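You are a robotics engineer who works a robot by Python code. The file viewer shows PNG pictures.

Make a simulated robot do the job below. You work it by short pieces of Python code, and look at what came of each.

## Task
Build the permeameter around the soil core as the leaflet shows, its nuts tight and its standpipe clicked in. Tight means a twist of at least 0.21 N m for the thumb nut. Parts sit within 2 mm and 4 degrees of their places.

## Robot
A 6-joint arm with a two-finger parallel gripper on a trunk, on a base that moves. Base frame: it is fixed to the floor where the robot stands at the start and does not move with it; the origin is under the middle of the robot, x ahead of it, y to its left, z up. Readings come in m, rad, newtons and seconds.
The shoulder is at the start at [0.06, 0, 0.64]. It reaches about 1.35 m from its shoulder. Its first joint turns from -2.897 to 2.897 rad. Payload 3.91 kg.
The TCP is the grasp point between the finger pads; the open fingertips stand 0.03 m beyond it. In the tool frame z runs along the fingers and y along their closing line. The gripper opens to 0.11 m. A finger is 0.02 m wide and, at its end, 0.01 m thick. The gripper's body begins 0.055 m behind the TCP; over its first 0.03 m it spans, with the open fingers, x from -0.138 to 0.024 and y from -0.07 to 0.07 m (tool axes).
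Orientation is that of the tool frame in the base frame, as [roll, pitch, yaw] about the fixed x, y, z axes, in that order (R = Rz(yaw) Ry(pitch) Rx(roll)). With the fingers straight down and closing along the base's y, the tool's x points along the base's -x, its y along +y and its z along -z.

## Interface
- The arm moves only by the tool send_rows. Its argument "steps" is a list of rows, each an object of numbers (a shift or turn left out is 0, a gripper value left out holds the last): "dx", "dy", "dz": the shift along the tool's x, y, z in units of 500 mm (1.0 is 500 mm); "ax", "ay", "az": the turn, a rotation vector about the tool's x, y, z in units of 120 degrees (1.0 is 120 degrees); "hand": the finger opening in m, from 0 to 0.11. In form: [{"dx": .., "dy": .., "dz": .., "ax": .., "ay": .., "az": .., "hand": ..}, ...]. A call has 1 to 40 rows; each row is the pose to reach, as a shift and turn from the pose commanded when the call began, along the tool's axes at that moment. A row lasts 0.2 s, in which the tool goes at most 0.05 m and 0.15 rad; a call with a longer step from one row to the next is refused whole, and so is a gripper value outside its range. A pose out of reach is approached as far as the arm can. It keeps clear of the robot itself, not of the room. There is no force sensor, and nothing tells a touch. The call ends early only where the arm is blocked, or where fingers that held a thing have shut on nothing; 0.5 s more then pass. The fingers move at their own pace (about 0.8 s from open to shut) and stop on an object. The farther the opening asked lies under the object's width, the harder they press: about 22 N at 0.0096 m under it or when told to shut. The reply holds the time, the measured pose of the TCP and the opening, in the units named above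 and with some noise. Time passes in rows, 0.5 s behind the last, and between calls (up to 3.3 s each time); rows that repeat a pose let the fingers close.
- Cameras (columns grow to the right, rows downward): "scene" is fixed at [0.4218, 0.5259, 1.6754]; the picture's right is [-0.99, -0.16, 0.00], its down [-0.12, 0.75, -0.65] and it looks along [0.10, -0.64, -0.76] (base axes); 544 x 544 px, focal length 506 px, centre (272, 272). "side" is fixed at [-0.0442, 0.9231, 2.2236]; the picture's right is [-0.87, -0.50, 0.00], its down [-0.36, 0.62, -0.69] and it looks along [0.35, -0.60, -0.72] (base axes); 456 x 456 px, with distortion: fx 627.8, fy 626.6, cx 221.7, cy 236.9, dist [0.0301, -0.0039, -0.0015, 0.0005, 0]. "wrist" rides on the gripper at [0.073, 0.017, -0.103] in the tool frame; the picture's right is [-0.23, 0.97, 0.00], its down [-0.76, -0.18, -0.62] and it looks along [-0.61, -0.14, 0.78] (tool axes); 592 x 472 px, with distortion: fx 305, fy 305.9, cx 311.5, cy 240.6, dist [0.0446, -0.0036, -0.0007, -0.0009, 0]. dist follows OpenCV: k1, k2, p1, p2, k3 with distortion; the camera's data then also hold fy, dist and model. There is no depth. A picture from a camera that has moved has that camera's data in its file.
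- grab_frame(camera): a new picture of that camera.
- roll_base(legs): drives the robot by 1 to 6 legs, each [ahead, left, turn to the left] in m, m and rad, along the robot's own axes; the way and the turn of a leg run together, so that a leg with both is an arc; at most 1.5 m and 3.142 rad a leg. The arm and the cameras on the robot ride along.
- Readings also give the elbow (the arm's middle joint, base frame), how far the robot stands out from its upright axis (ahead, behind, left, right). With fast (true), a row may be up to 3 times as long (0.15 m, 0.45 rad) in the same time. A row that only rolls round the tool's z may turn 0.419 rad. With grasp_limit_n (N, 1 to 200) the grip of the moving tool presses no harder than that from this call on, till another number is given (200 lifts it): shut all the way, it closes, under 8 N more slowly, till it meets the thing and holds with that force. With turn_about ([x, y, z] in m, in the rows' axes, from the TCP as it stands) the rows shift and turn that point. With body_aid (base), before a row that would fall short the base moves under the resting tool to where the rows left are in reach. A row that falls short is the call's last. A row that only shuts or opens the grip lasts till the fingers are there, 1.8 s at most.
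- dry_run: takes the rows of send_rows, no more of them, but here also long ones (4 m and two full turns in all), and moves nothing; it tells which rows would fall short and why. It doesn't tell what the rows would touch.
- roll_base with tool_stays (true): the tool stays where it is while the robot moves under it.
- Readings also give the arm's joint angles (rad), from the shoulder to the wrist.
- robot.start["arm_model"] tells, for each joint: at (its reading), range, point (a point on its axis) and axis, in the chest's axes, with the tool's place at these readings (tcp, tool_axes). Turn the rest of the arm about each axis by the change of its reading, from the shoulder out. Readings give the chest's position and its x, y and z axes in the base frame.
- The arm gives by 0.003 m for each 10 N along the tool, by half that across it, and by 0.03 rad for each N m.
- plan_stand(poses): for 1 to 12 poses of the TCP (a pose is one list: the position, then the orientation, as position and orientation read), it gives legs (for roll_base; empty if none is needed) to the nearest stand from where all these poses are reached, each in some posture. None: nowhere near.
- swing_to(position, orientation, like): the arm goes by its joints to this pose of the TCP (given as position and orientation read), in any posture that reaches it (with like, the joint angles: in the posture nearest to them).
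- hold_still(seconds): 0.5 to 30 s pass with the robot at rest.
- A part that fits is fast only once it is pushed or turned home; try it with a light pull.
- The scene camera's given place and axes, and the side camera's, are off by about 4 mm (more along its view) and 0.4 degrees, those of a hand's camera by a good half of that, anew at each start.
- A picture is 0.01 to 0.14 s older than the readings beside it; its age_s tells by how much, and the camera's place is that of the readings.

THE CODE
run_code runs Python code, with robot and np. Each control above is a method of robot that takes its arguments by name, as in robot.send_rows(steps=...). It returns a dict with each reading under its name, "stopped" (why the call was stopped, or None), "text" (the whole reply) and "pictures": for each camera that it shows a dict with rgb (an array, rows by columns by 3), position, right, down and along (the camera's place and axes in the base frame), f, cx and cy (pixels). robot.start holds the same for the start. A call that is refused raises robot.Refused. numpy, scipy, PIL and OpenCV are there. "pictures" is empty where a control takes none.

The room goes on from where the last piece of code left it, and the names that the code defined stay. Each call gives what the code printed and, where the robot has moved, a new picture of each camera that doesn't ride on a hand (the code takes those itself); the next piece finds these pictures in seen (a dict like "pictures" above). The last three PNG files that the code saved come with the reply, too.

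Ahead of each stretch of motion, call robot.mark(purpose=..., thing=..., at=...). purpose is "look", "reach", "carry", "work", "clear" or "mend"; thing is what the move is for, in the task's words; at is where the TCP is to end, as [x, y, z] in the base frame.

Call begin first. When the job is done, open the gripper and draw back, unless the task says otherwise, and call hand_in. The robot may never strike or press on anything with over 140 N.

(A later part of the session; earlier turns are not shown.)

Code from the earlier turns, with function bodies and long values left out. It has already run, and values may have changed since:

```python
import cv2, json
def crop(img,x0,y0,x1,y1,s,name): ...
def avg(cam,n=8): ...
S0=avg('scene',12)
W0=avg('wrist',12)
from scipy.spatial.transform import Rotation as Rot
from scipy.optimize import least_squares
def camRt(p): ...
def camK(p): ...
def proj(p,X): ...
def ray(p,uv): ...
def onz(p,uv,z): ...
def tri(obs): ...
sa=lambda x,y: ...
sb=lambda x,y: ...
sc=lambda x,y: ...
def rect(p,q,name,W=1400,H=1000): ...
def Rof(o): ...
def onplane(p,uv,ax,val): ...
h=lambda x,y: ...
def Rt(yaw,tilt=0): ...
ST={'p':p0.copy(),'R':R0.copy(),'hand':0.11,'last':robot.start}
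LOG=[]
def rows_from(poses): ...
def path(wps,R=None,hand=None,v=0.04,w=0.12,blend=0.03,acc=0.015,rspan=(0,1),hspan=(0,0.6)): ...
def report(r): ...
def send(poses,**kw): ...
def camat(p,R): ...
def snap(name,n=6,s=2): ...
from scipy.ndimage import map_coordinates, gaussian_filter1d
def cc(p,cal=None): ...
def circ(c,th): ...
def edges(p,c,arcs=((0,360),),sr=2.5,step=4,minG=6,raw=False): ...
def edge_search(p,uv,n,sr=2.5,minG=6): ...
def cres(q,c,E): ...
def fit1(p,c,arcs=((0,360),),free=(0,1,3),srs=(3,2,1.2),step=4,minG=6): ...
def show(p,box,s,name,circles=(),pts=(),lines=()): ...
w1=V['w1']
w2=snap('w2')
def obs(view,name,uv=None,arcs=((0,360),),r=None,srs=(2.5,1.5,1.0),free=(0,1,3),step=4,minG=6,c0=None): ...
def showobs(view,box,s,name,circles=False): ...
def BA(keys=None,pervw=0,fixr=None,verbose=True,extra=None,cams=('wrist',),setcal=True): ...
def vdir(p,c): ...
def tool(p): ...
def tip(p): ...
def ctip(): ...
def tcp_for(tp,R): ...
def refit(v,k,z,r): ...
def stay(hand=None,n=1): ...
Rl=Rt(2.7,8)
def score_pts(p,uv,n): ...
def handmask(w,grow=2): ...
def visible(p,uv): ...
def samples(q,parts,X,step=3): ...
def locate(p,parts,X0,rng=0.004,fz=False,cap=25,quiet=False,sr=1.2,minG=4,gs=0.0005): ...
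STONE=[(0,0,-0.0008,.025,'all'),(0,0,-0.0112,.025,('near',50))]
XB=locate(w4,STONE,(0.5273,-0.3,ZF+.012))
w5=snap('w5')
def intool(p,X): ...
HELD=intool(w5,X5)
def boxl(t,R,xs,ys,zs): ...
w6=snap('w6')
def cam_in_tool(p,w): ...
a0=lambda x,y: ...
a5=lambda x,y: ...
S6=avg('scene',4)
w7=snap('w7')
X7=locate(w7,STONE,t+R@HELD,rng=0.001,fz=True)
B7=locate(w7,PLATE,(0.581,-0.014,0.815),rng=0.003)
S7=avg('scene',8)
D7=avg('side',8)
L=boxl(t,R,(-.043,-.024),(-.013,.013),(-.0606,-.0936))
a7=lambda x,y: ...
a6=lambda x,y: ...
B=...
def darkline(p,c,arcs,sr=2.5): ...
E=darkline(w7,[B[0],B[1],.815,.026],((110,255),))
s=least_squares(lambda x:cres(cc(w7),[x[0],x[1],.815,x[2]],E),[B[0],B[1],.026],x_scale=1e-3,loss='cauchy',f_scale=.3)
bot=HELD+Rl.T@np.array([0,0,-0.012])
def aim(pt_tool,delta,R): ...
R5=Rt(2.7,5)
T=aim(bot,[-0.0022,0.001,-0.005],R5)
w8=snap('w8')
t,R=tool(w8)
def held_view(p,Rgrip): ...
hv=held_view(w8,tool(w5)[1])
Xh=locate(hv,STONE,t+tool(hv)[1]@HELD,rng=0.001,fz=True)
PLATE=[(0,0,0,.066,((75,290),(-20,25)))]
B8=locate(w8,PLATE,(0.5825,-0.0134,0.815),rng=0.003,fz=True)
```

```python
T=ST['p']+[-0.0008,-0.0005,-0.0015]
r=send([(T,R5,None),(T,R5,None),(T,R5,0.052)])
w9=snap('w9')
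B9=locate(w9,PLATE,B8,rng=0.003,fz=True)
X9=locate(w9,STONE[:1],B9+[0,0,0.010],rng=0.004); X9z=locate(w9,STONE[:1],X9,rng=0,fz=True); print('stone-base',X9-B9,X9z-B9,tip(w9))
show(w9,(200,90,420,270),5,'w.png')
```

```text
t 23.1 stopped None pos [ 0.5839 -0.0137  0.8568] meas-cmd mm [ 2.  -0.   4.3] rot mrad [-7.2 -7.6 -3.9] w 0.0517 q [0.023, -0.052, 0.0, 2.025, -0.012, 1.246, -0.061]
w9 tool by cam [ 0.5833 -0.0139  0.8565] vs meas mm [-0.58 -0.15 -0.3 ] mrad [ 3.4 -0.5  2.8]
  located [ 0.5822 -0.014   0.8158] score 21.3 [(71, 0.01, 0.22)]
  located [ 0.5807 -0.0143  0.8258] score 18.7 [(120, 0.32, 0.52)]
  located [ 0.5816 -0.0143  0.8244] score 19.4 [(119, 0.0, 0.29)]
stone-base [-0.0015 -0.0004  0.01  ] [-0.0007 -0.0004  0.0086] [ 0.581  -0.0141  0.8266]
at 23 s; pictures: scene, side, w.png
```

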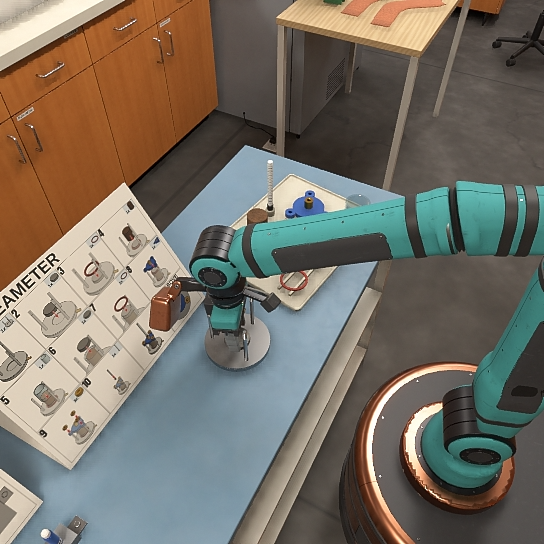

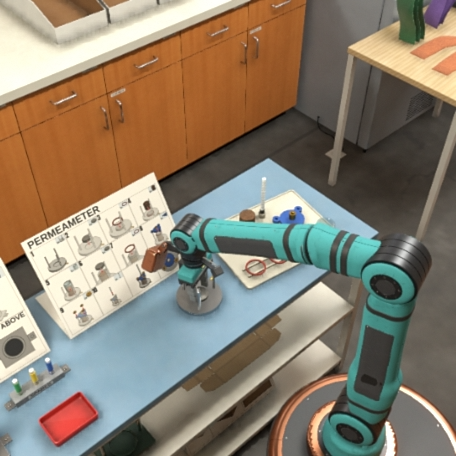

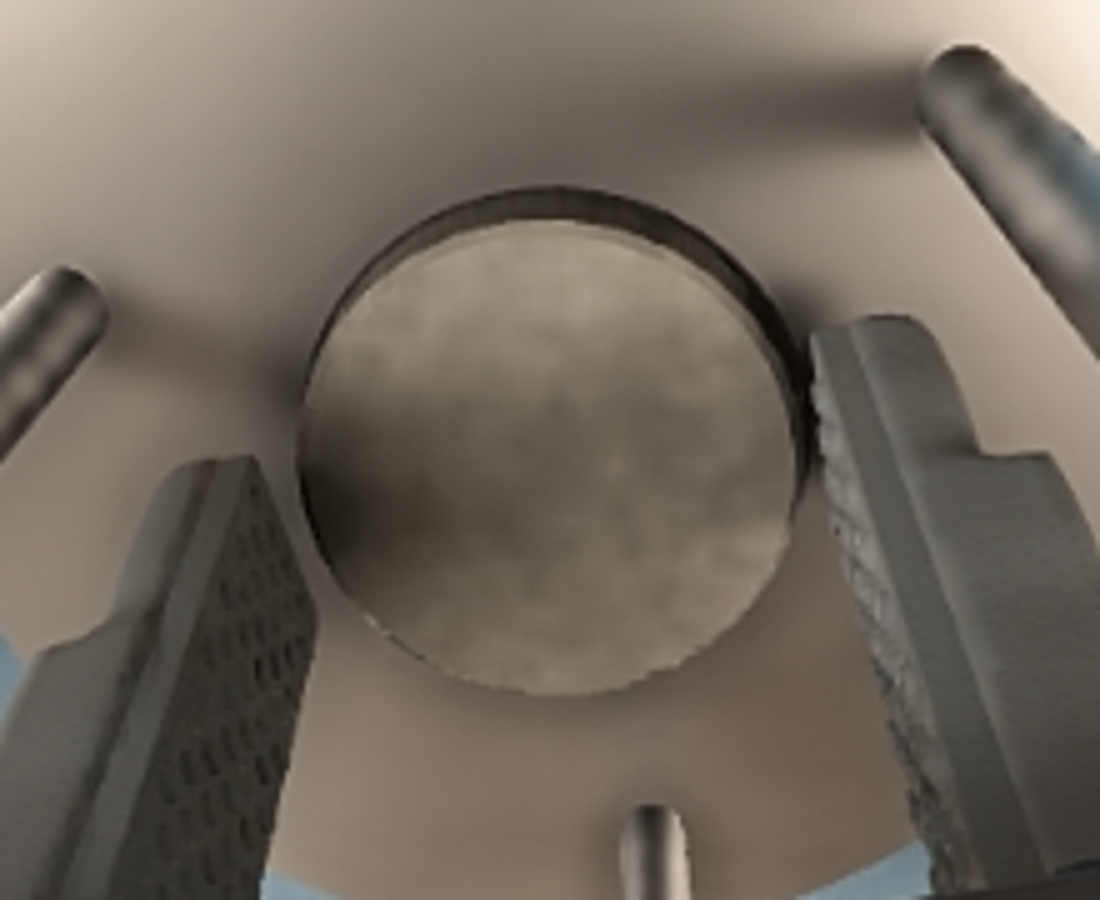

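```python
Rr=Rt(63,-6)
robot.mark(purpose='clear',thing='lower porous stone',at=[0.583,-0.014,0.96])
up=ST['p']+[0.001,0,0.108]
r=send(path([up],hand=0.075,hspan=(0.15,1),acc=0.014))
wa=snap('wa')
Ba=locate(wa,[(0,0,0,.066,'all')],(0.582,-0.014,0.815),rng=0.003,fz=True); Xa=locate(wa,STONE[:1],Ba+[0,0,0.009],rng=0.003); print('stone-base',Xa-Ba)
show(wa,(200,30,420,250),4,'a.png')
robot.mark(purpose='reach',thing='lower sealing ring',at=[0.490,-0.192,0.844])
r=send(path([tcp_for((0.50,-0.17,0.935),Rr),tcp_for((0.4915,-0.1891,0.89),Rr),tcp_for((0.4915,-0.1891,0.84),Rr)],Rr,rspan=(0,0.8),w=0.14,blend=0.04))
wb=snap('wb')
```

```text
t 24.7 stopped None pos [ 0.5836 -0.0121  0.9607] meas-cmd mm [0.7 1.6 0.2] rot mrad [-6.5 -0.6 -3. ] w 0.0744 q [0.019, -0.089, 0.0, 1.868, -0.01, 1.445, -0.059]
wa tool by cam [ 0.5838 -0.0121  0.96  ] vs meas mm [ 0.15  0.02 -0.75] mrad [ 3.  -0.8 -0.5]
  located [ 0.5824 -0.0146  0.8149] score 21.2 [(114, -0.0, 0.19)]
  located [ 0.5816 -0.0148  0.8239] score 24.5 [(120, 0.29, 0.29)]
stone-base [-0.0009 -0.0002  0.009 ]
t 27.5 stopped None pos [ 0.4914 -0.1903  0.8709] meas-cmd mm [1.3 1.6 1.1] rot mrad [ 0.5  2.6 -1.7] w 0.0744 q [0.463, -0.176, 0.0, 2.119, 0.113, 1.201, -1.602]
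wb tool by cam [ 0.4902 -0.191   0.8707] vs meas mm [-1.19 -0.65 -0.16] mrad [-1.7 -2.6  1.8]
at 28 s; pictures: scene, side, a.png, w.png
```

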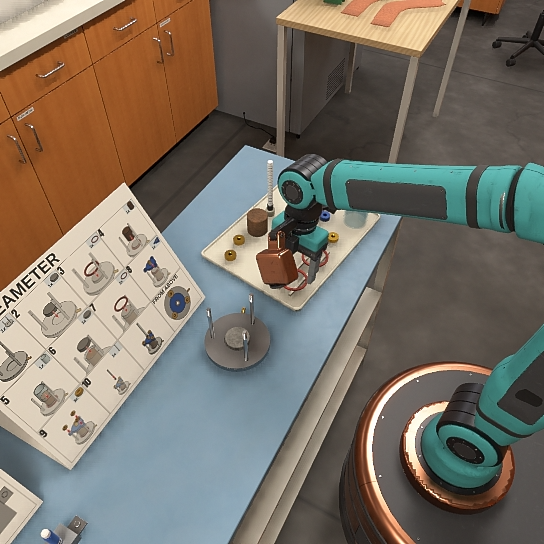

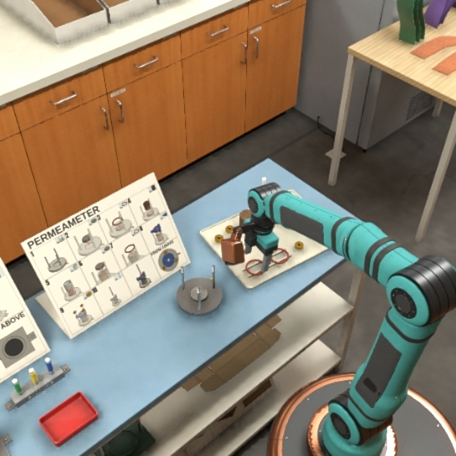

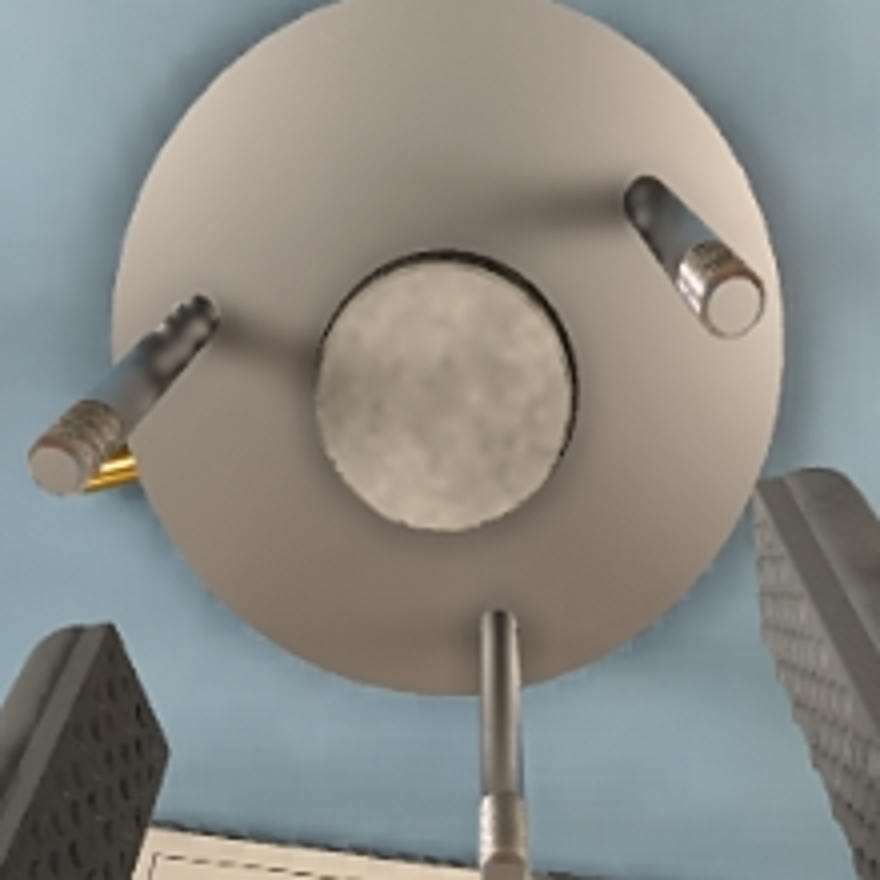

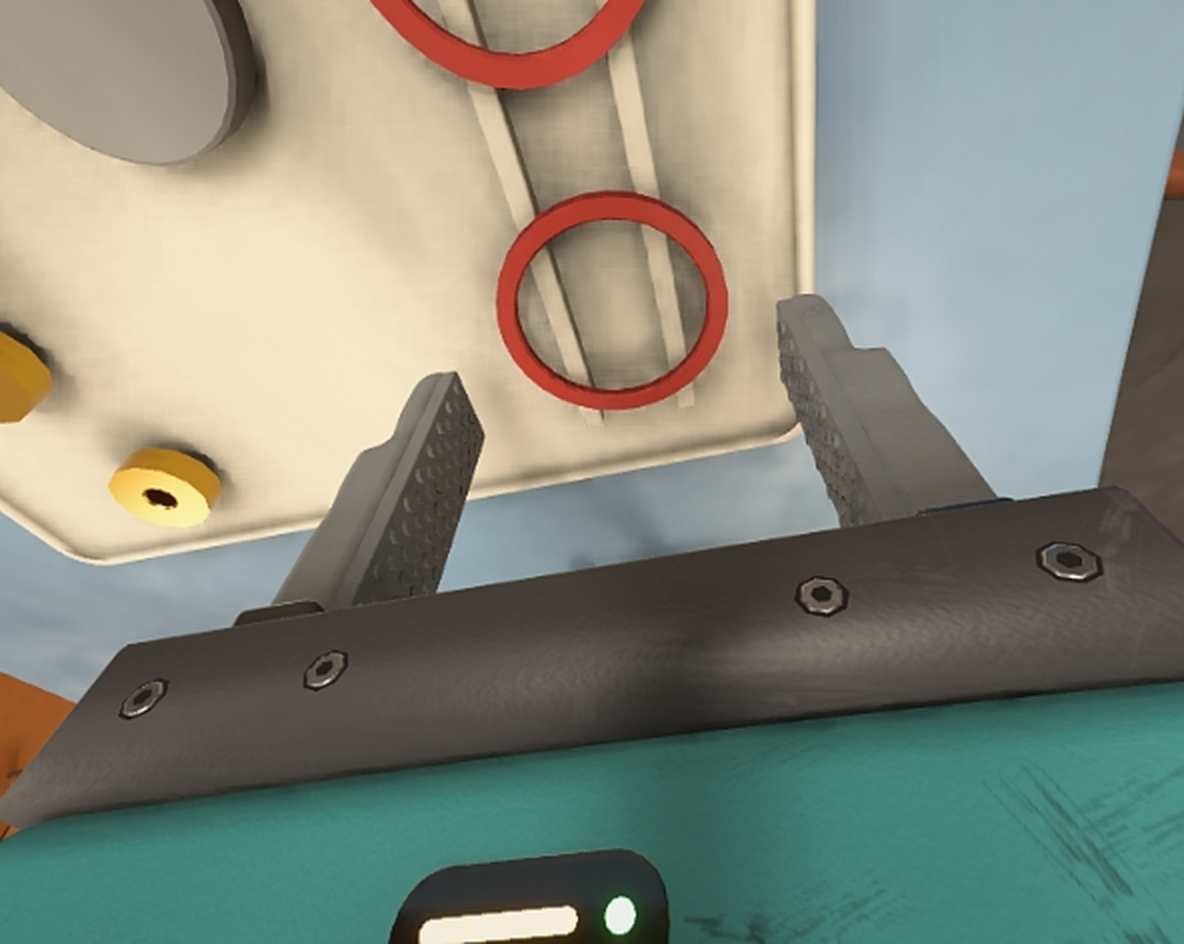

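```python
def RINGM(ro=.031,ri=.0255,th=.003): return [(0,0,0,ro,('far',85)),(0,0,-th,ro,('near',55)),(0,0,0,ri,('near',55)),(0,0,-th,ri,('far',85))]
data=[]
for p in(wb,w6,wa,w2):
    p['dbg']=[]; X=locate(p,RINGM(),(0.4915,-0.1891,.8175),rng=0.003,sr=1.5); data.append((p,X,p['Es']))
def f(x):
    o=[]
    for i,(p,X,Es) in enumerate(data):
        for a,E in zip(RINGM(*x[:3]),Es):
            if len(E): o.append(cres(cc(p),[x[4+2*i],x[5+2*i],x[3]+a[2],a[3]],E))
    return np.concatenate(o)
s=least_squares(f,np.r_[.031,.0255,.003,.8175,np.concatenate([d[1][:2] for d in data])],x_scale=1e-3,loss='cauchy',f_scale=.3); print(s.x*1000,np.std(s.fun))
print(locate(wb,STONE,XB,rng=0.003,fz=True),tip(wb),ctip())
show(wb,(230,80,390,220),7,'a.png',pts=wb['dbg']); show(w6,(0,0,130,110),8,'b.png',pts=w6['dbg'])
```

```text
located [ 0.4914 -0.1908  0.8175] score 24.8 [(57, 0.3, 0.15), (37, 0.21, 0.17), (37, 0.0, 0.54), (57, 0.1, 0.15)]
  located [ 0.4897 -0.1879  0.8175] score 24.9 [(29, 0.1, 0.23), (36, -0.0, 0.2), (37, -0.1, 0.36), (48, -0.1, 0.14)]
  located [ 0.4913 -0.1877  0.8175] score 25.0 [(19, 0.1, 0.11), (29, 0.0, 0.17), (32, -0.0, 0.41), (24, -0.1, 0.15)]
  located [ 0.4917 -0.1897  0.8175] score 25.0 [(10, 0.21, 0.16), (34, 0.2, 0.18), (34, -0.2, 0.2), (10, 0.01, 0.17)]
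[  31.1192   25.6997    3.0841  816.1661  491.9194 -190.1916  489.506  -188.9431  491.162  -188.7806  491.6486 -189.5148] 0.25895167179909473
  located [ 0.5272 -0.3008  0.8175] score 18.4 [(52, -0.1, 0.26), (13, 0.3, 0.25)]
[ 0.5272 -0.3008  0.8175] [ 0.4916 -0.1882  0.8409] [ 0.4915 -0.1891  0.84  ]
at 28 s; pictures: a.png, b.png
```

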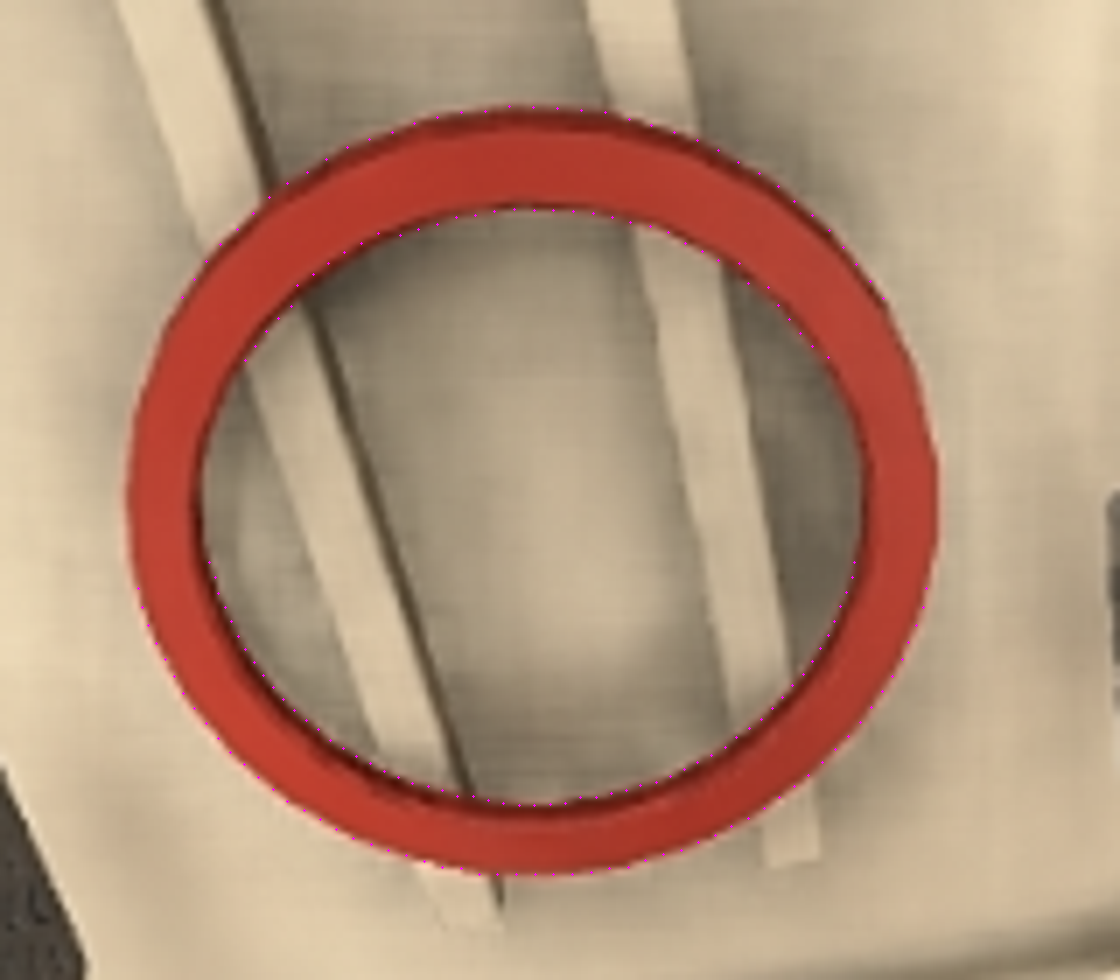

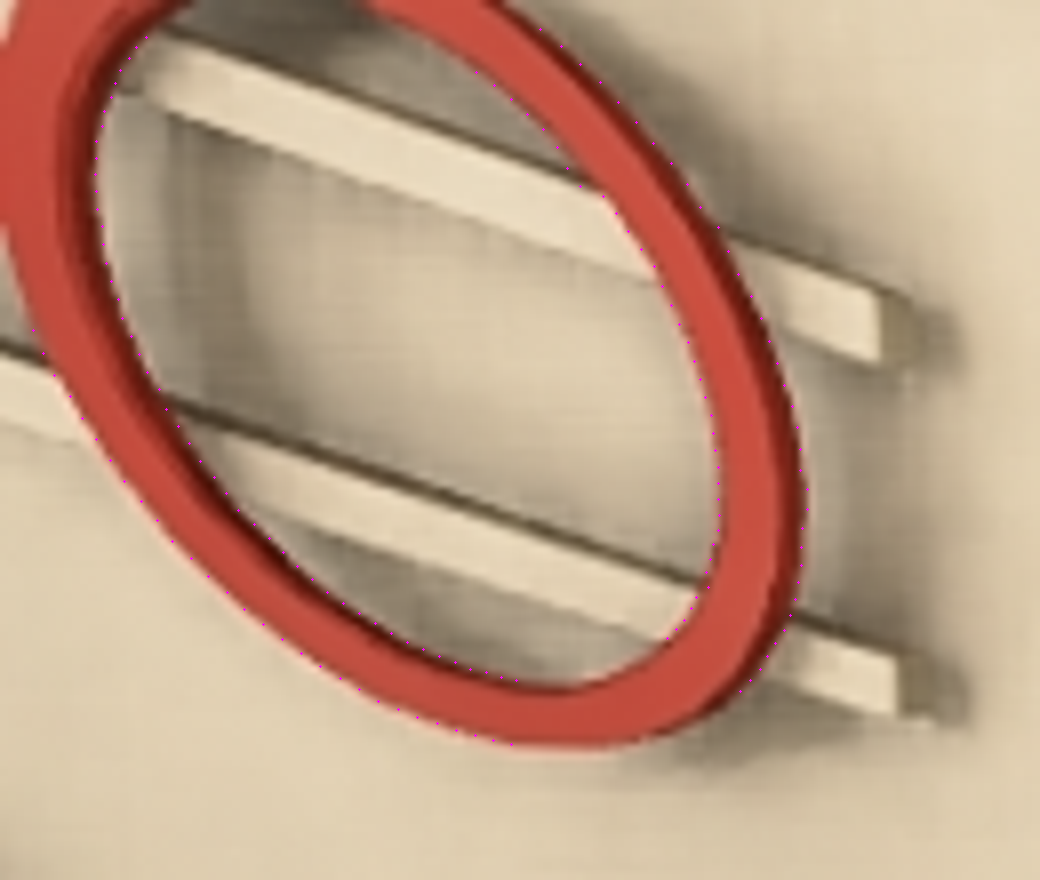

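```python
RING=RINGM(.0311,.02565,.003)
T=ST['p']+[0.0002,-0.0021,-0.0287]
r=send(path([T+[0,0,0.015],T],acc=0.007))
wc=snap('wc')
Xc=locate(wc,RING,(0.4918,-0.19,.8163),rng=0.003,fz=True); print('ring - tip',Xc-tip(wc),intool(wc,Xc))
```

```text
t 28.8 stopped None pos [ 0.4917 -0.1951  0.8415] meas-cmd mm [ 1.4 -1.1  0.4] rot mrad [ 0.5  2.6 -1.7] w 0.0744 q [0.469, -0.155, 0.0, 2.154, 0.115, 1.145, -1.616]
wc tool by cam [ 0.4907 -0.1945  0.843 ] vs meas mm [-1.01  0.58  1.51] mrad [-0.1 -0.1  1.4]
  located [ 0.491  -0.1896  0.8171] score 24.4 [(57, -0.01, 0.16), (37, -0.01, 0.23), (37, -0.0, 0.24), (56, 0.0, 0.15)]
ring - tip [-0.001   0.0021  0.0039] [-0.0018  0.0019  0.0262]
at 29 s; pictures: scene, side, w.png
```

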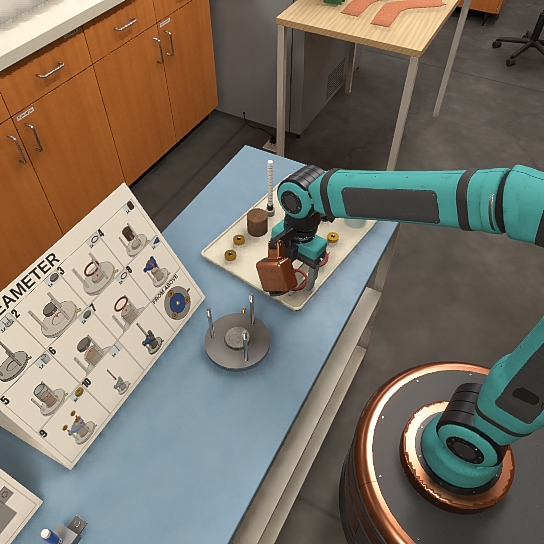

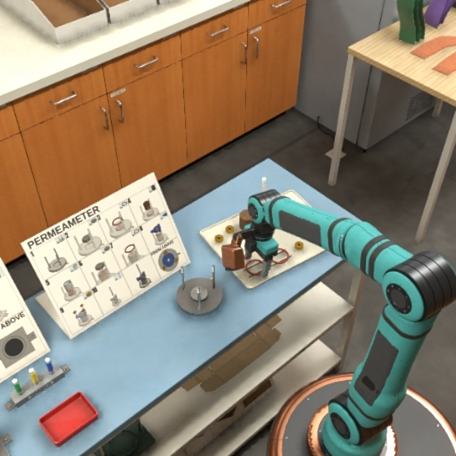

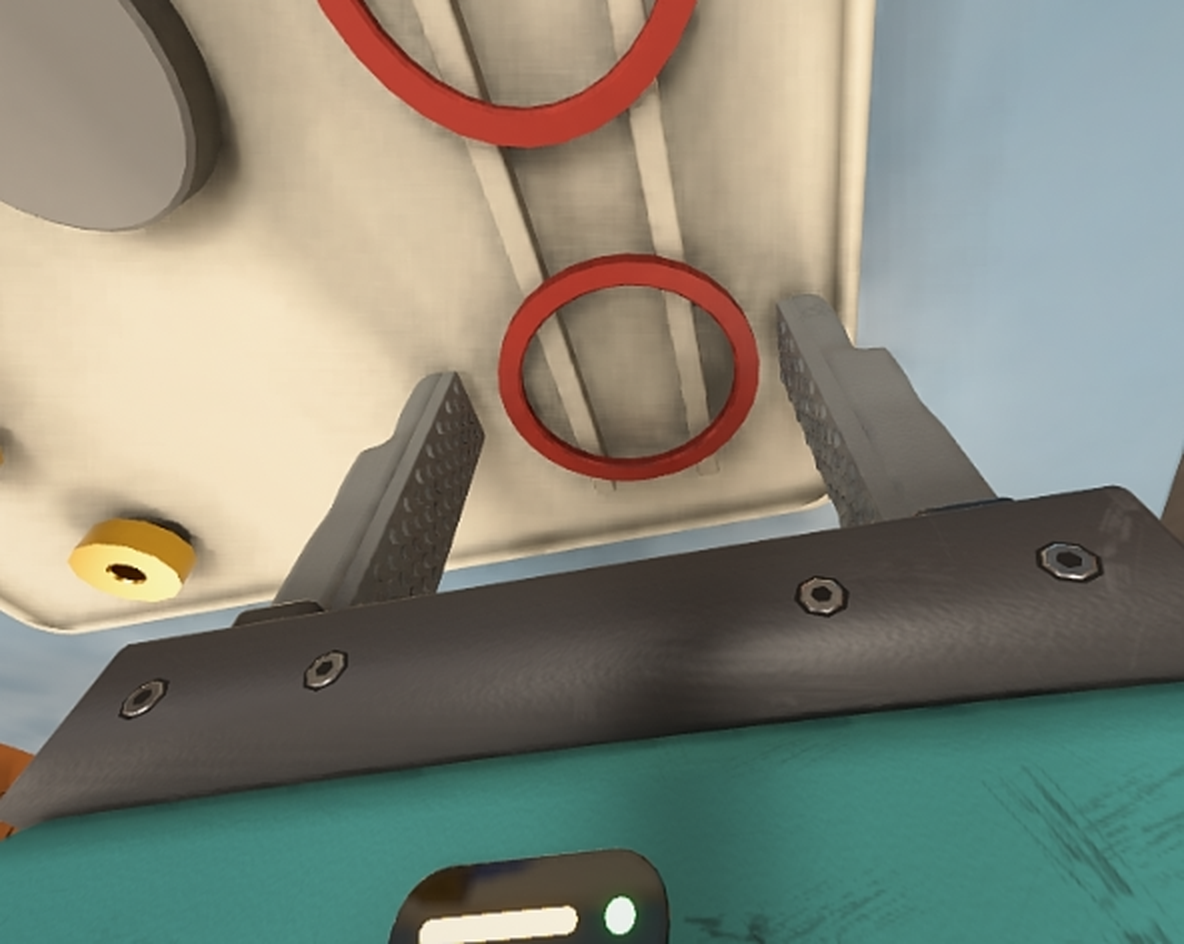

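```python
T=ST['p']+[-0.0008,0.0015,0]
r=send([(T,Rr,None),(T,Rr,0.057)])
wd=snap('wd')
Xd=locate(wd,RING,Xc,rng=0.003,fz=True); HELD=intool(wd,Xd); Rg=tool(wd)[1]; print('ring - tip',Xd-tip(wd),HELD)
show(wd,(200,90,420,270),4,'w.png',pts=wd['dbg'])
```

```text
t 29.4 stopped None pos [ 0.4908 -0.1932  0.8439] meas-cmd mm [ 1.3 -0.7  2.8] rot mrad [ 0.5  2.6 -1.7] w 0.0614 q [0.468, -0.159, 0.0, 2.157, 0.115, 1.147, -1.614]
wd tool by cam [ 0.49   -0.1934  0.8417] vs meas mm [-0.82 -0.21 -2.24] mrad [-0.3  0.6  2.2]
  located [ 0.4918 -0.1904  0.8177] score 23.5 [(49, 0.0, 0.29), (33, -0.07, 0.47), (37, -0.09, 0.47), (57, 0.0, 0.24)]
ring - tip [0.0005 0.0002 0.0059] [-0.001  -0.0003  0.0242]
at 29 s; pictures: scene, side, w.png
```

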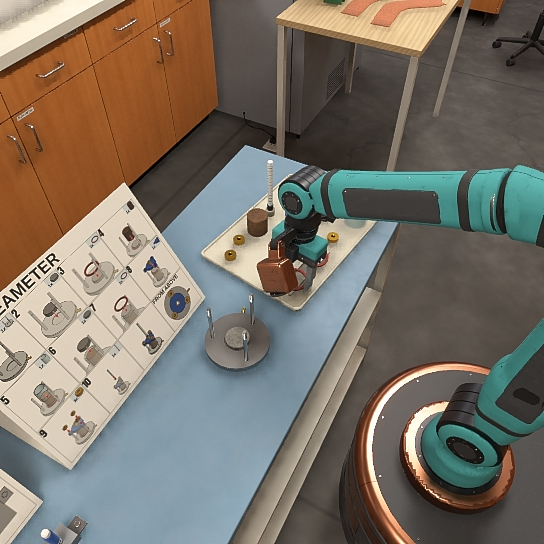

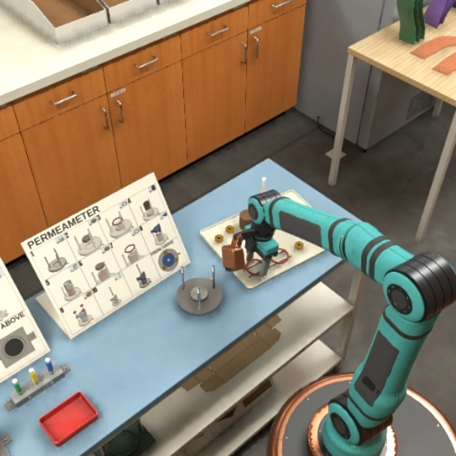

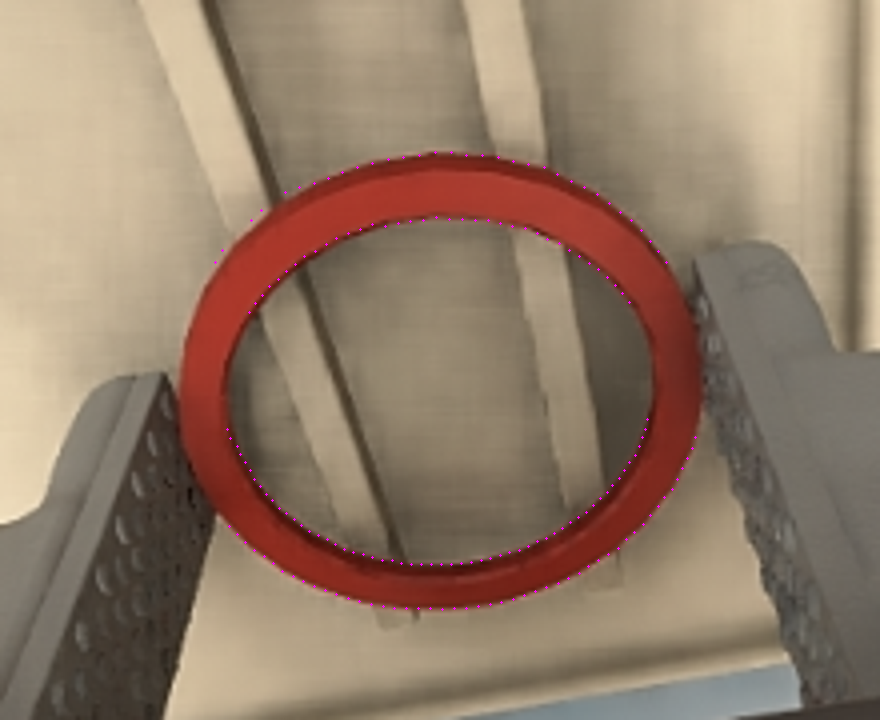

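```python
def rotcam(q,X,ab):
    Rm=Rot.from_rotvec([ab[0],ab[1],0]).as_matrix(); o=dict(q); o['position']=X+Rm.T@(q['position']-X)
    for k in('right','down','along'): o[k]=Rm.T@q[k]
    return o
def locate5(p,parts,X0,ab=(0,0),srs=(2,1.5,1.2,1.0),minG=4,step=3):
    q=cc(p); x=np.r_[X0,ab]
    for sr in srs:
        uv,n,ID=samples(rotcam(q,x[:3],x[3:]),parts,x[:3],step); ok=visible(p,uv)
        Es=[edge_search(p,uv[ok&(ID==j)],n[ok&(ID==j)],sr,minG) for j in range(len(parts))]
        def f(x):
            qq=rotcam(q,x[:3],x[3:]); return np.concatenate([cres(qq,[x[0]+a[0],x[1]+a[1],x[2]+a[2],a[3]],E) for a,E in zip(parts,Es) if len(E)])
        s=least_squares(f,x,loss='cauchy',f_scale=.3,x_scale=[1e-3]*3+[2e-2]*2); x=s.x
    nrm=Rot.from_rotvec([x[3],x[4],0]).apply([0,0,1]); p['dbg']=p.get('dbg',[])+Es; p['Es']=Es
    print('  pose5',x[:3],'tilt deg',np.round(np.degrees(x[3:]),2),'rms',round(float(np.std(s.fun)),2),len(s.fun)); return x[:3],nrm
wd['dbg']=[]
for p,X in((wb,(0.4918,-0.1903,.8165)),(wc,Xc),(wd,Xd)):
    X,n=locate5(p,RING,X); print(intool(p,X),tool(p)[1].T@n)
we=snap('we'); X,n=locate5(we,RING,Xd,srs=(3,2,1.5,1)); print(intool(we,X),tool(we)[1].T@n)
```

```text
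pose5 [ 0.4919 -0.1901  0.816 ] tilt deg [ 0.06 -0.52] rms 0.16 186
[ 0.0041 -0.0011  0.0547] [-0.0985  0.007  -0.9951]
  pose5 [ 0.4911 -0.1895  0.8168] tilt deg [ 0.29 -0.23] rms 0.18 187
[-0.0019  0.0018  0.0266] [-0.0976  0.0037 -0.9952]
  pose5 [ 0.4918 -0.1895  0.8168] tilt deg [-0.74 -1.66] rms 0.17 180
[-0.0017  0.      0.0252] [-0.1016  0.0347 -0.9942]
we tool by cam [ 0.49   -0.1934  0.8417] vs meas mm [-0.82 -0.21 -2.24] mrad [-0.3  0.6  2.2]
  pose5 [ 0.4918 -0.1895  0.8168] tilt deg [-0.74 -1.67] rms 0.17 180
[-0.0017  0.      0.0252] [-0.1014  0.0349 -0.9942]
at 29 s; pictures: w.png
```

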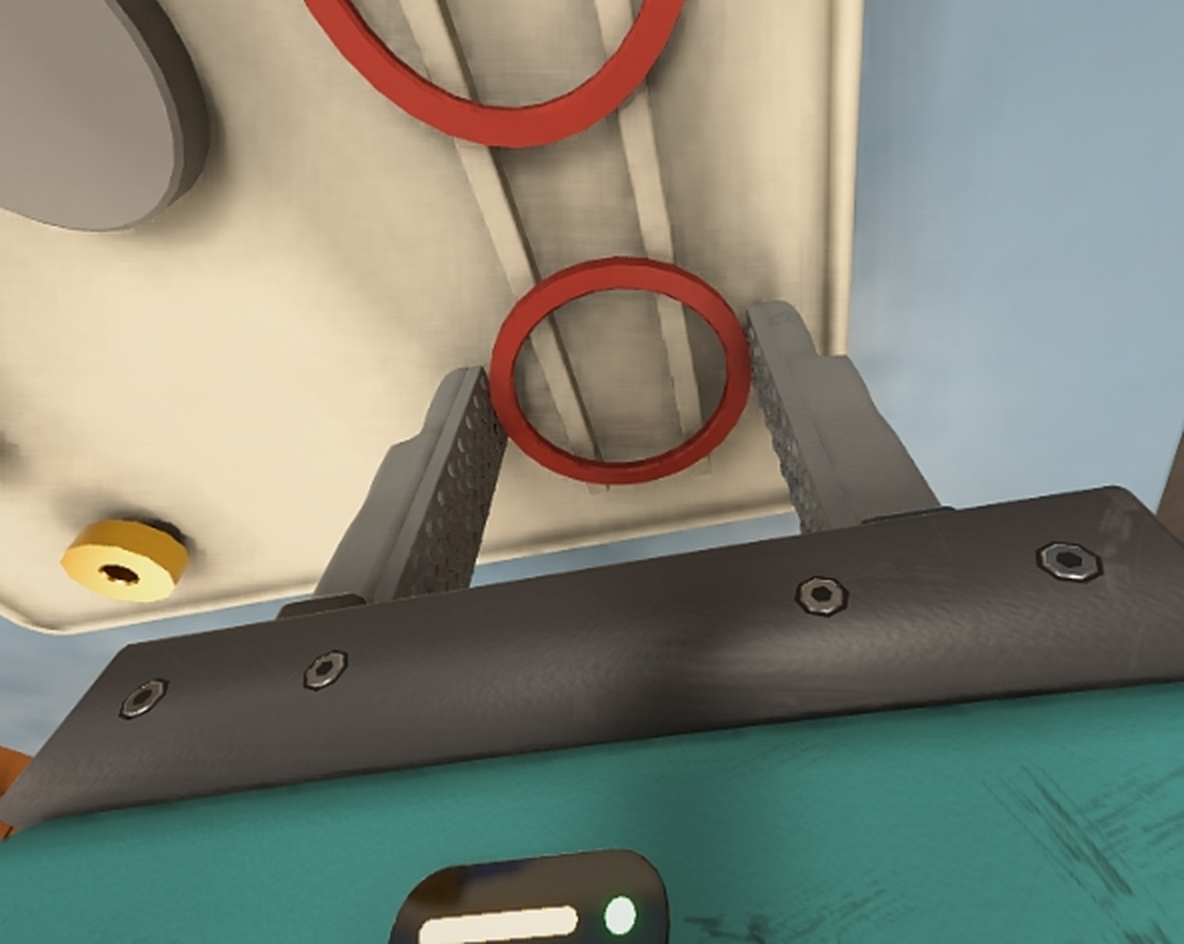

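```python
HELD=intool(we,X); HN=tool(we)[1].T@n
CTR=np.array([0.5816,-0.0145])
robot.mark(purpose='carry',thing='lower sealing ring',at=[0.580,-0.018,0.847])
def at_held(P,R): return np.array(P,float)-R@HELD
r=send(path([ST['p']+[0,0,0.06],at_held((0.51,-0.15,0.937),Rr),at_held((*CTR,0.932),Rr)],v=0.035,acc=0.012,blend=0.03))
def held5(p,parts):
    global HELD,HN
    t,R=tool(p); n=R@HN; X,n=locate5(p,parts,t+R@HELD,(-n[1],n[0])); print('  held',intool(p,X),'was',HELD); HELD=intool(p,X); HN=R.T@n; return X,n
wf=snap('wf'); Xh,nh=held5(wf,RING)
Bf=locate(wf,[(0,0,0,.066,((130,355),))],(0.582,-0.014,0.815),rng=0.003,fz=True); print('ring-base',Xh-Bf)
```

```text
t 32.1 stopped None pos [ 0.5808 -0.0174  0.9561] meas-cmd mm [ 1.1  1.  -0.8] rot mrad [ 0.5  2.6 -1.7] w 0.0613 q [0.072, -0.136, 0.0, 1.92, 0.099, 1.318, -1.192]
wf tool by cam [ 0.5799 -0.0183  0.9568] vs meas mm [-0.87 -0.9   0.65] mrad [-1.5  1.1  0.6]
  pose5 [ 0.5818 -0.0144  0.9318] tilt deg [-0.6  -1.71] rms 0.19 181
  held [-0.0017  0.      0.0253] was [-0.0017  0.      0.0252]
  located [ 0.5817 -0.0153  0.8153] score 20.1 [(54, -0.0, 0.19)]
ring-base [0.0001 0.0008 0.1165]
at 32 s; pictures: scene, side, w.png
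```

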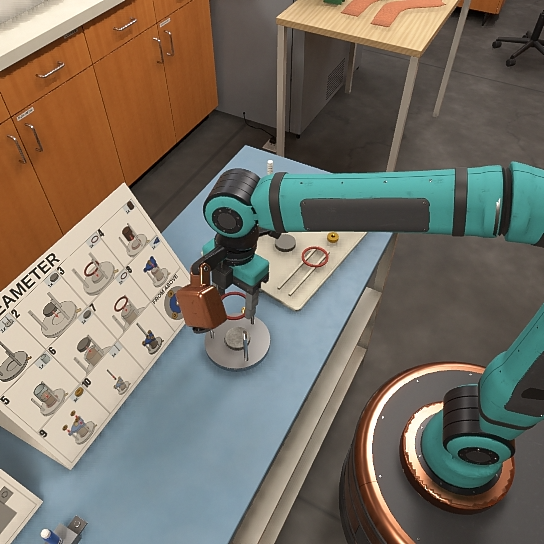

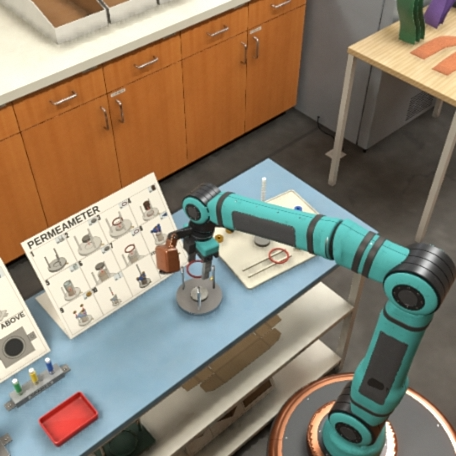

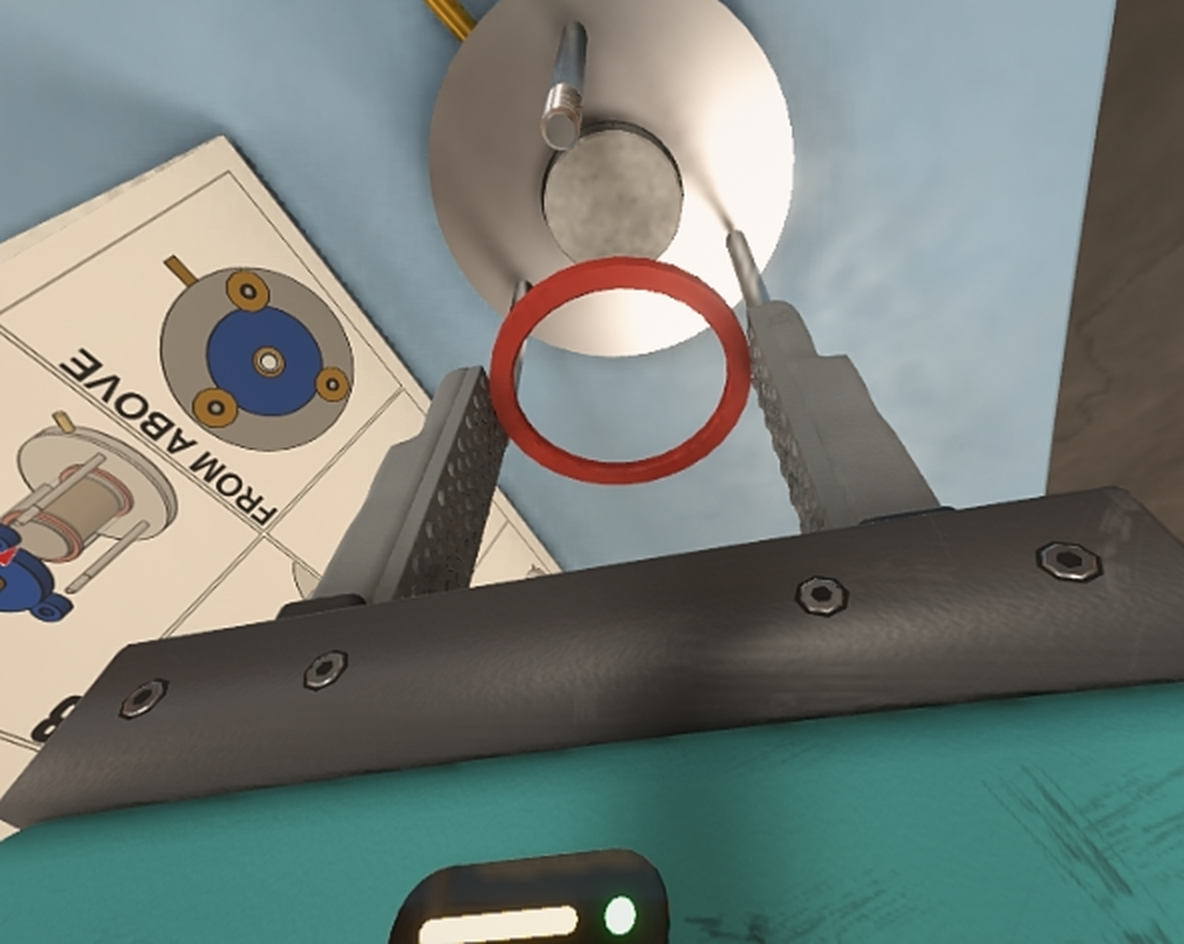

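```python
T=ST['p']+[-0.0015,-0.001,-0.0998]
r=send(path([T+[0,0,0.07],T],v=0.025,acc=0.008))
wg=snap('wg'); crop(wg['rgb'],130,0,480,300,3.4,'w.png')
```

```text
t 33.8 stopped None pos [ 0.5783 -0.0188  0.8581] meas-cmd mm [0.1 0.6 1. ] rot mrad [ 0.5  2.6 -1.7] w 0.0613 q [0.077, -0.101, 0.0, 2.072, 0.108, 1.133, -1.218]
wg tool by cam [ 0.5776 -0.0197  0.8581] vs meas mm [-0.73 -0.88  0.03] mrad [-0.6 -1.1  3.2]
at 34 s; pictures: scene, side, w.png
```

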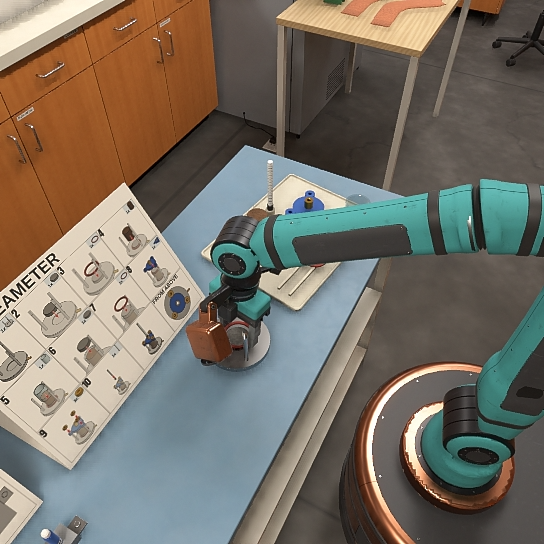

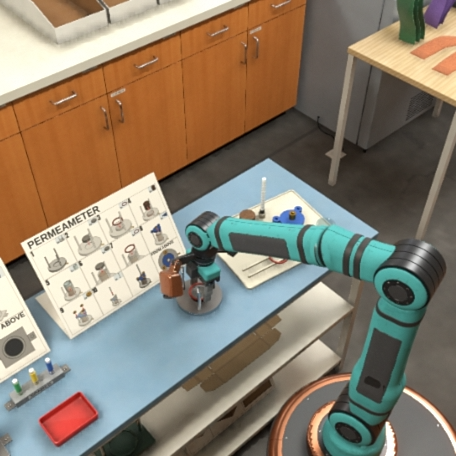

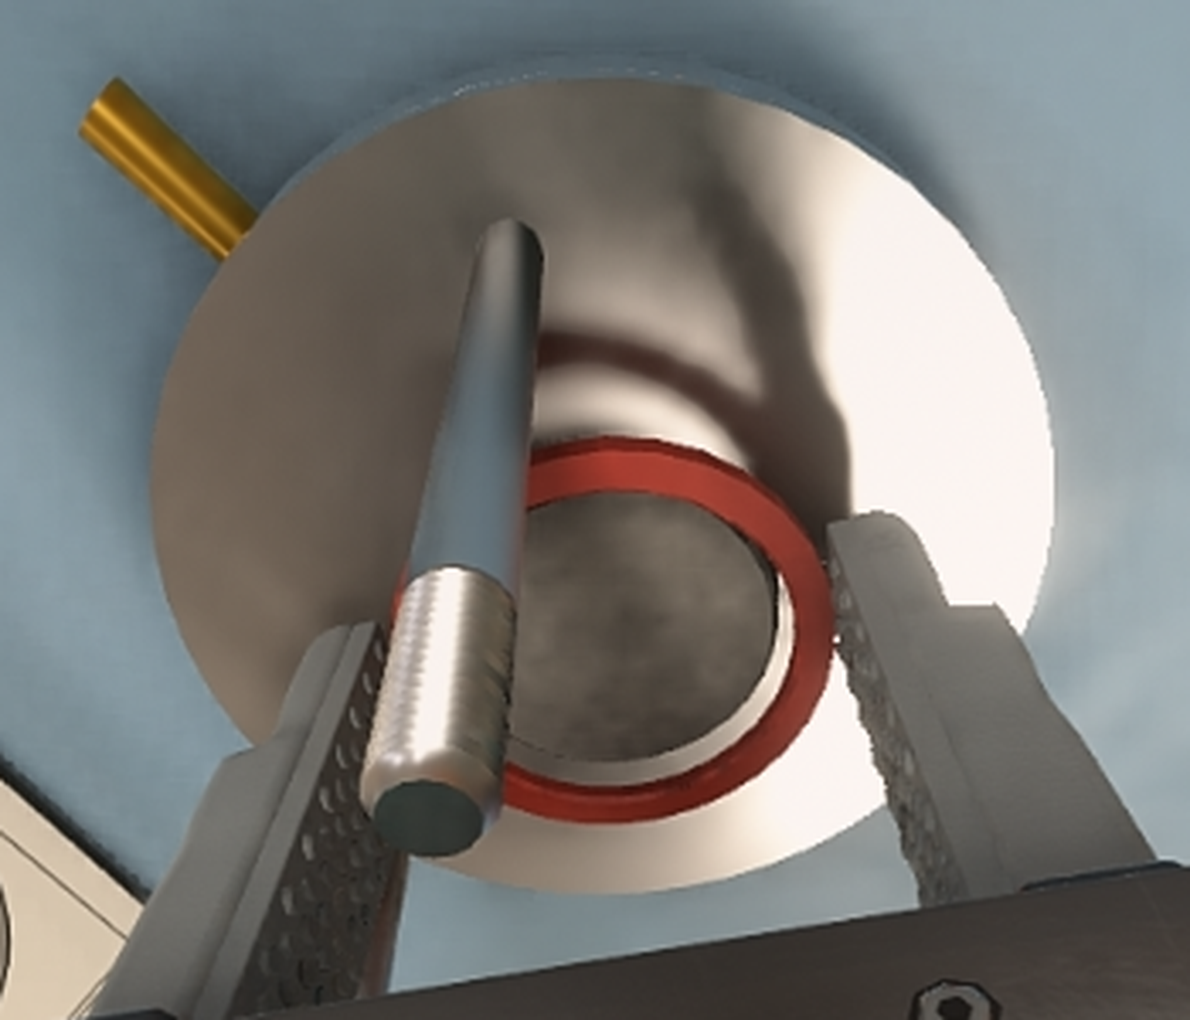

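```python
SA=np.radians([2.95,-117.05,122.95])
def addcyl(p,xy,z0,z1,r,grow=2):
    if 'mask' not in p: p['mask']=handmask(p.get('w',0.11))
    th=np.linspace(0,2*np.pi,24); X=np.vstack([circ([xy[0],xy[1],z,r],th) for z in np.linspace(z0,z1,5)]); q=cc(p)
    X=X[(X-q['position'])@q['along']>0.01]
    m=np.zeros((472,592),np.uint8); cv2.fillConvexPoly(m,cv2.convexHull(np.round(np.clip(proj(q,X),-3000,3000)).astype(np.int32)),1)
    p['mask']=p['mask']|(cv2.dilate(m,np.ones((2*grow+1,)*2,np.uint8))>0)
def addstuds(p,B,z0=0.815):
    for a in SA: addcyl(p,B[:2]+0.05*np.array([np.cos(a),np.sin(a)]),z0,0.91,0.0052)
BW=np.array([0.582,-0.0144,0.8152]); PLATE=[(0,0,0,.066,'all')]
addstuds(wg,BW)
Xh,nh=held5(wg,RING)
Bg=locate(wg,PLATE,BW,rng=0.003,fz=True); locate5(wg,PLATE,Bg)
Xs=locate(wg,[(0,0,-0.0008,.025,((35,150),))],Bg+[-0.0008,-0.0003,0.009],rng=0.001)
print('stone-base',Xs-Bg,'ring-stone',Xh-Xs)
for p in(w6,w7,w9,wa): addstuds(p,BW); locate5(p,PLATE,locate(p,PLATE,BW,rng=0.003,fz=True,quiet=True))
show(wg,(130,0,480,300),3.4,'w.png',pts=wg['dbg'])
```

```text
pose5 [ 0.5797 -0.0155  0.8324] tilt deg [ 0.22 -2.07] rms 0.26 124
  held [-0.002  -0.      0.0261] was [-0.0017  0.      0.0253]
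  located [ 0.5815 -0.0146  0.8156] score 17.9 [(92, -0.0, 0.21)]
  pose5 [ 0.5815 -0.0146  0.8156] tilt deg [ 0.01 -0.01] rms 0.21 92
  located [ 0.5809 -0.0152  0.8246] score 23.5 [(39, -0.0, 0.14)]
stone-base [-0.0006 -0.0006  0.009 ] ring-stone [-0.0013 -0.0003  0.0078]
  pose5 [ 0.5806 -0.0141  0.8153] tilt deg [-0.33  1.32] rms 0.21 76
  pose5 [ 0.5826 -0.0133  0.8152] tilt deg [-0.11  0.24] rms 0.19 76
  pose5 [ 0.5822 -0.014   0.8158] tilt deg [0.06 0.19] rms 0.16 70
  pose5 [ 0.5825 -0.0146  0.8151] tilt deg [-0.01  0.34] rms 0.15 101
at 34 s; pictures: w.png
```

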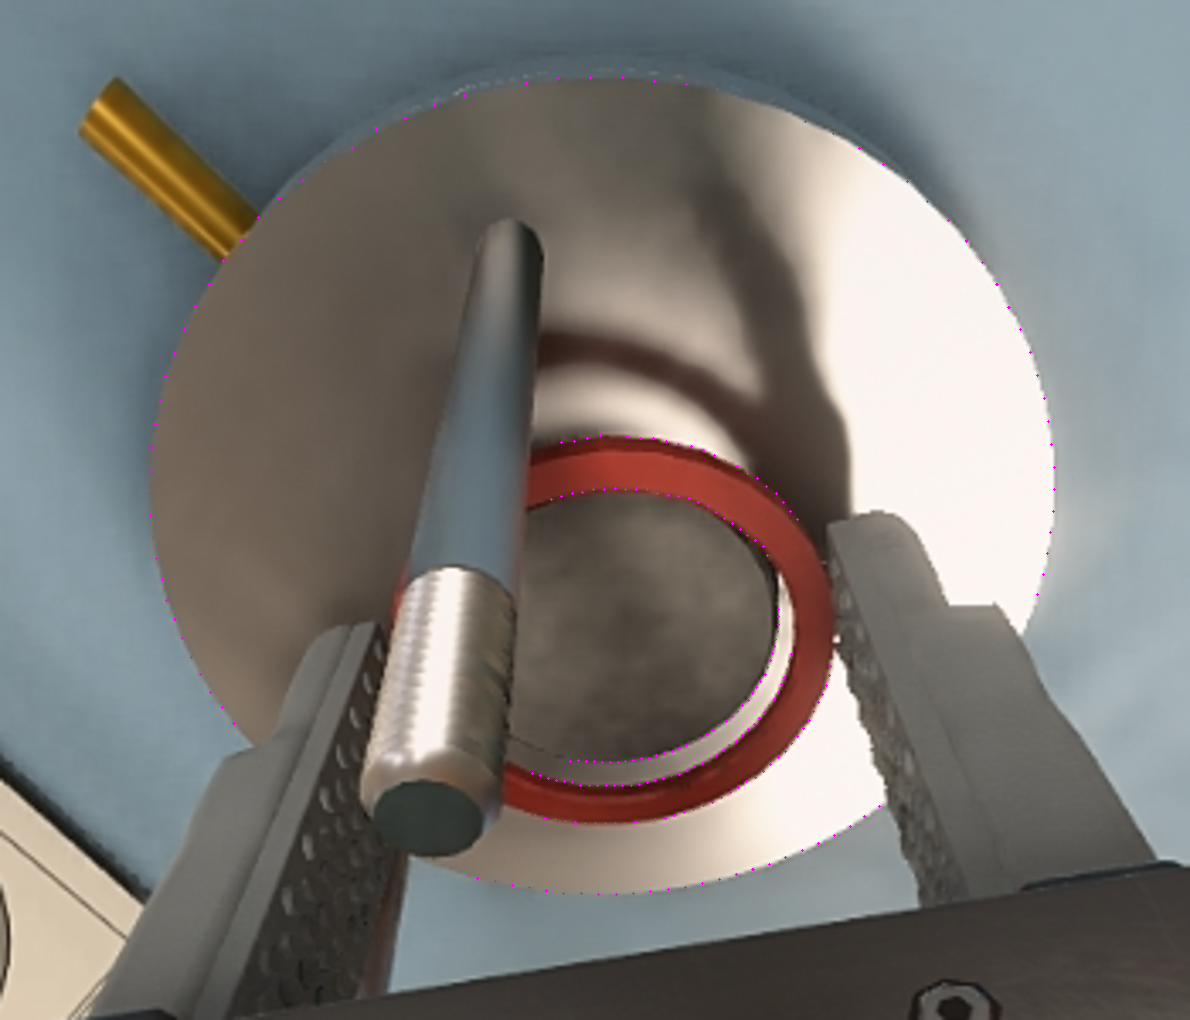

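```python
HELD=intool(we,np.array([0.4918,-0.1895,0.8168])); HELD=np.array([-0.0017,0,0.0253])
def rel(name,parts=PLATE,X0=None,off=(0,0,0)):
    p=snap(name); addstuds(p,BW); B=locate(p,parts,BW if X0 is None else X0,rng=0.003,fz=True); t,R=tool(p); p['B']=B
    print('held - target mm',np.round((t+R@HELD-B-np.array(off))*1000,2),'tip-plate z',round((tip(p)[2]-B[2])*1000,1)); return p
SOFF=np.array([-0.0007,-0.0004,0.0088])
T=ST['p']+[0.0013,0.0008,-0.0045]
r=send([(T+[0,0,0.002],Rr,None),(T,Rr,None)])
wh=rel('wh',off=SOFF); crop(wh['rgb'],200,90,420,270,5,'w.png')
```

```text
t 34.6 stopped None pos [ 0.5809 -0.0171  0.8529] meas-cmd mm [1.4 1.5 0.3] rot mrad [ 0.5  2.6 -1.7] w 0.0613 q [0.073, -0.096, 0.0, 2.077, 0.108, 1.122, -1.215]
wh tool by cam [ 0.579  -0.0194  0.8524] vs meas mm [-1.87 -2.26 -0.51] mrad [-0.8  1.4  0.2]
  located [ 0.5815 -0.0158  0.8152] score 18.9 [(87, -0.0, 0.29)]
held - target mm [0.06 0.72 3.36] tip-plate z 7.3
at 35 s; pictures: scene, side, w.png
```

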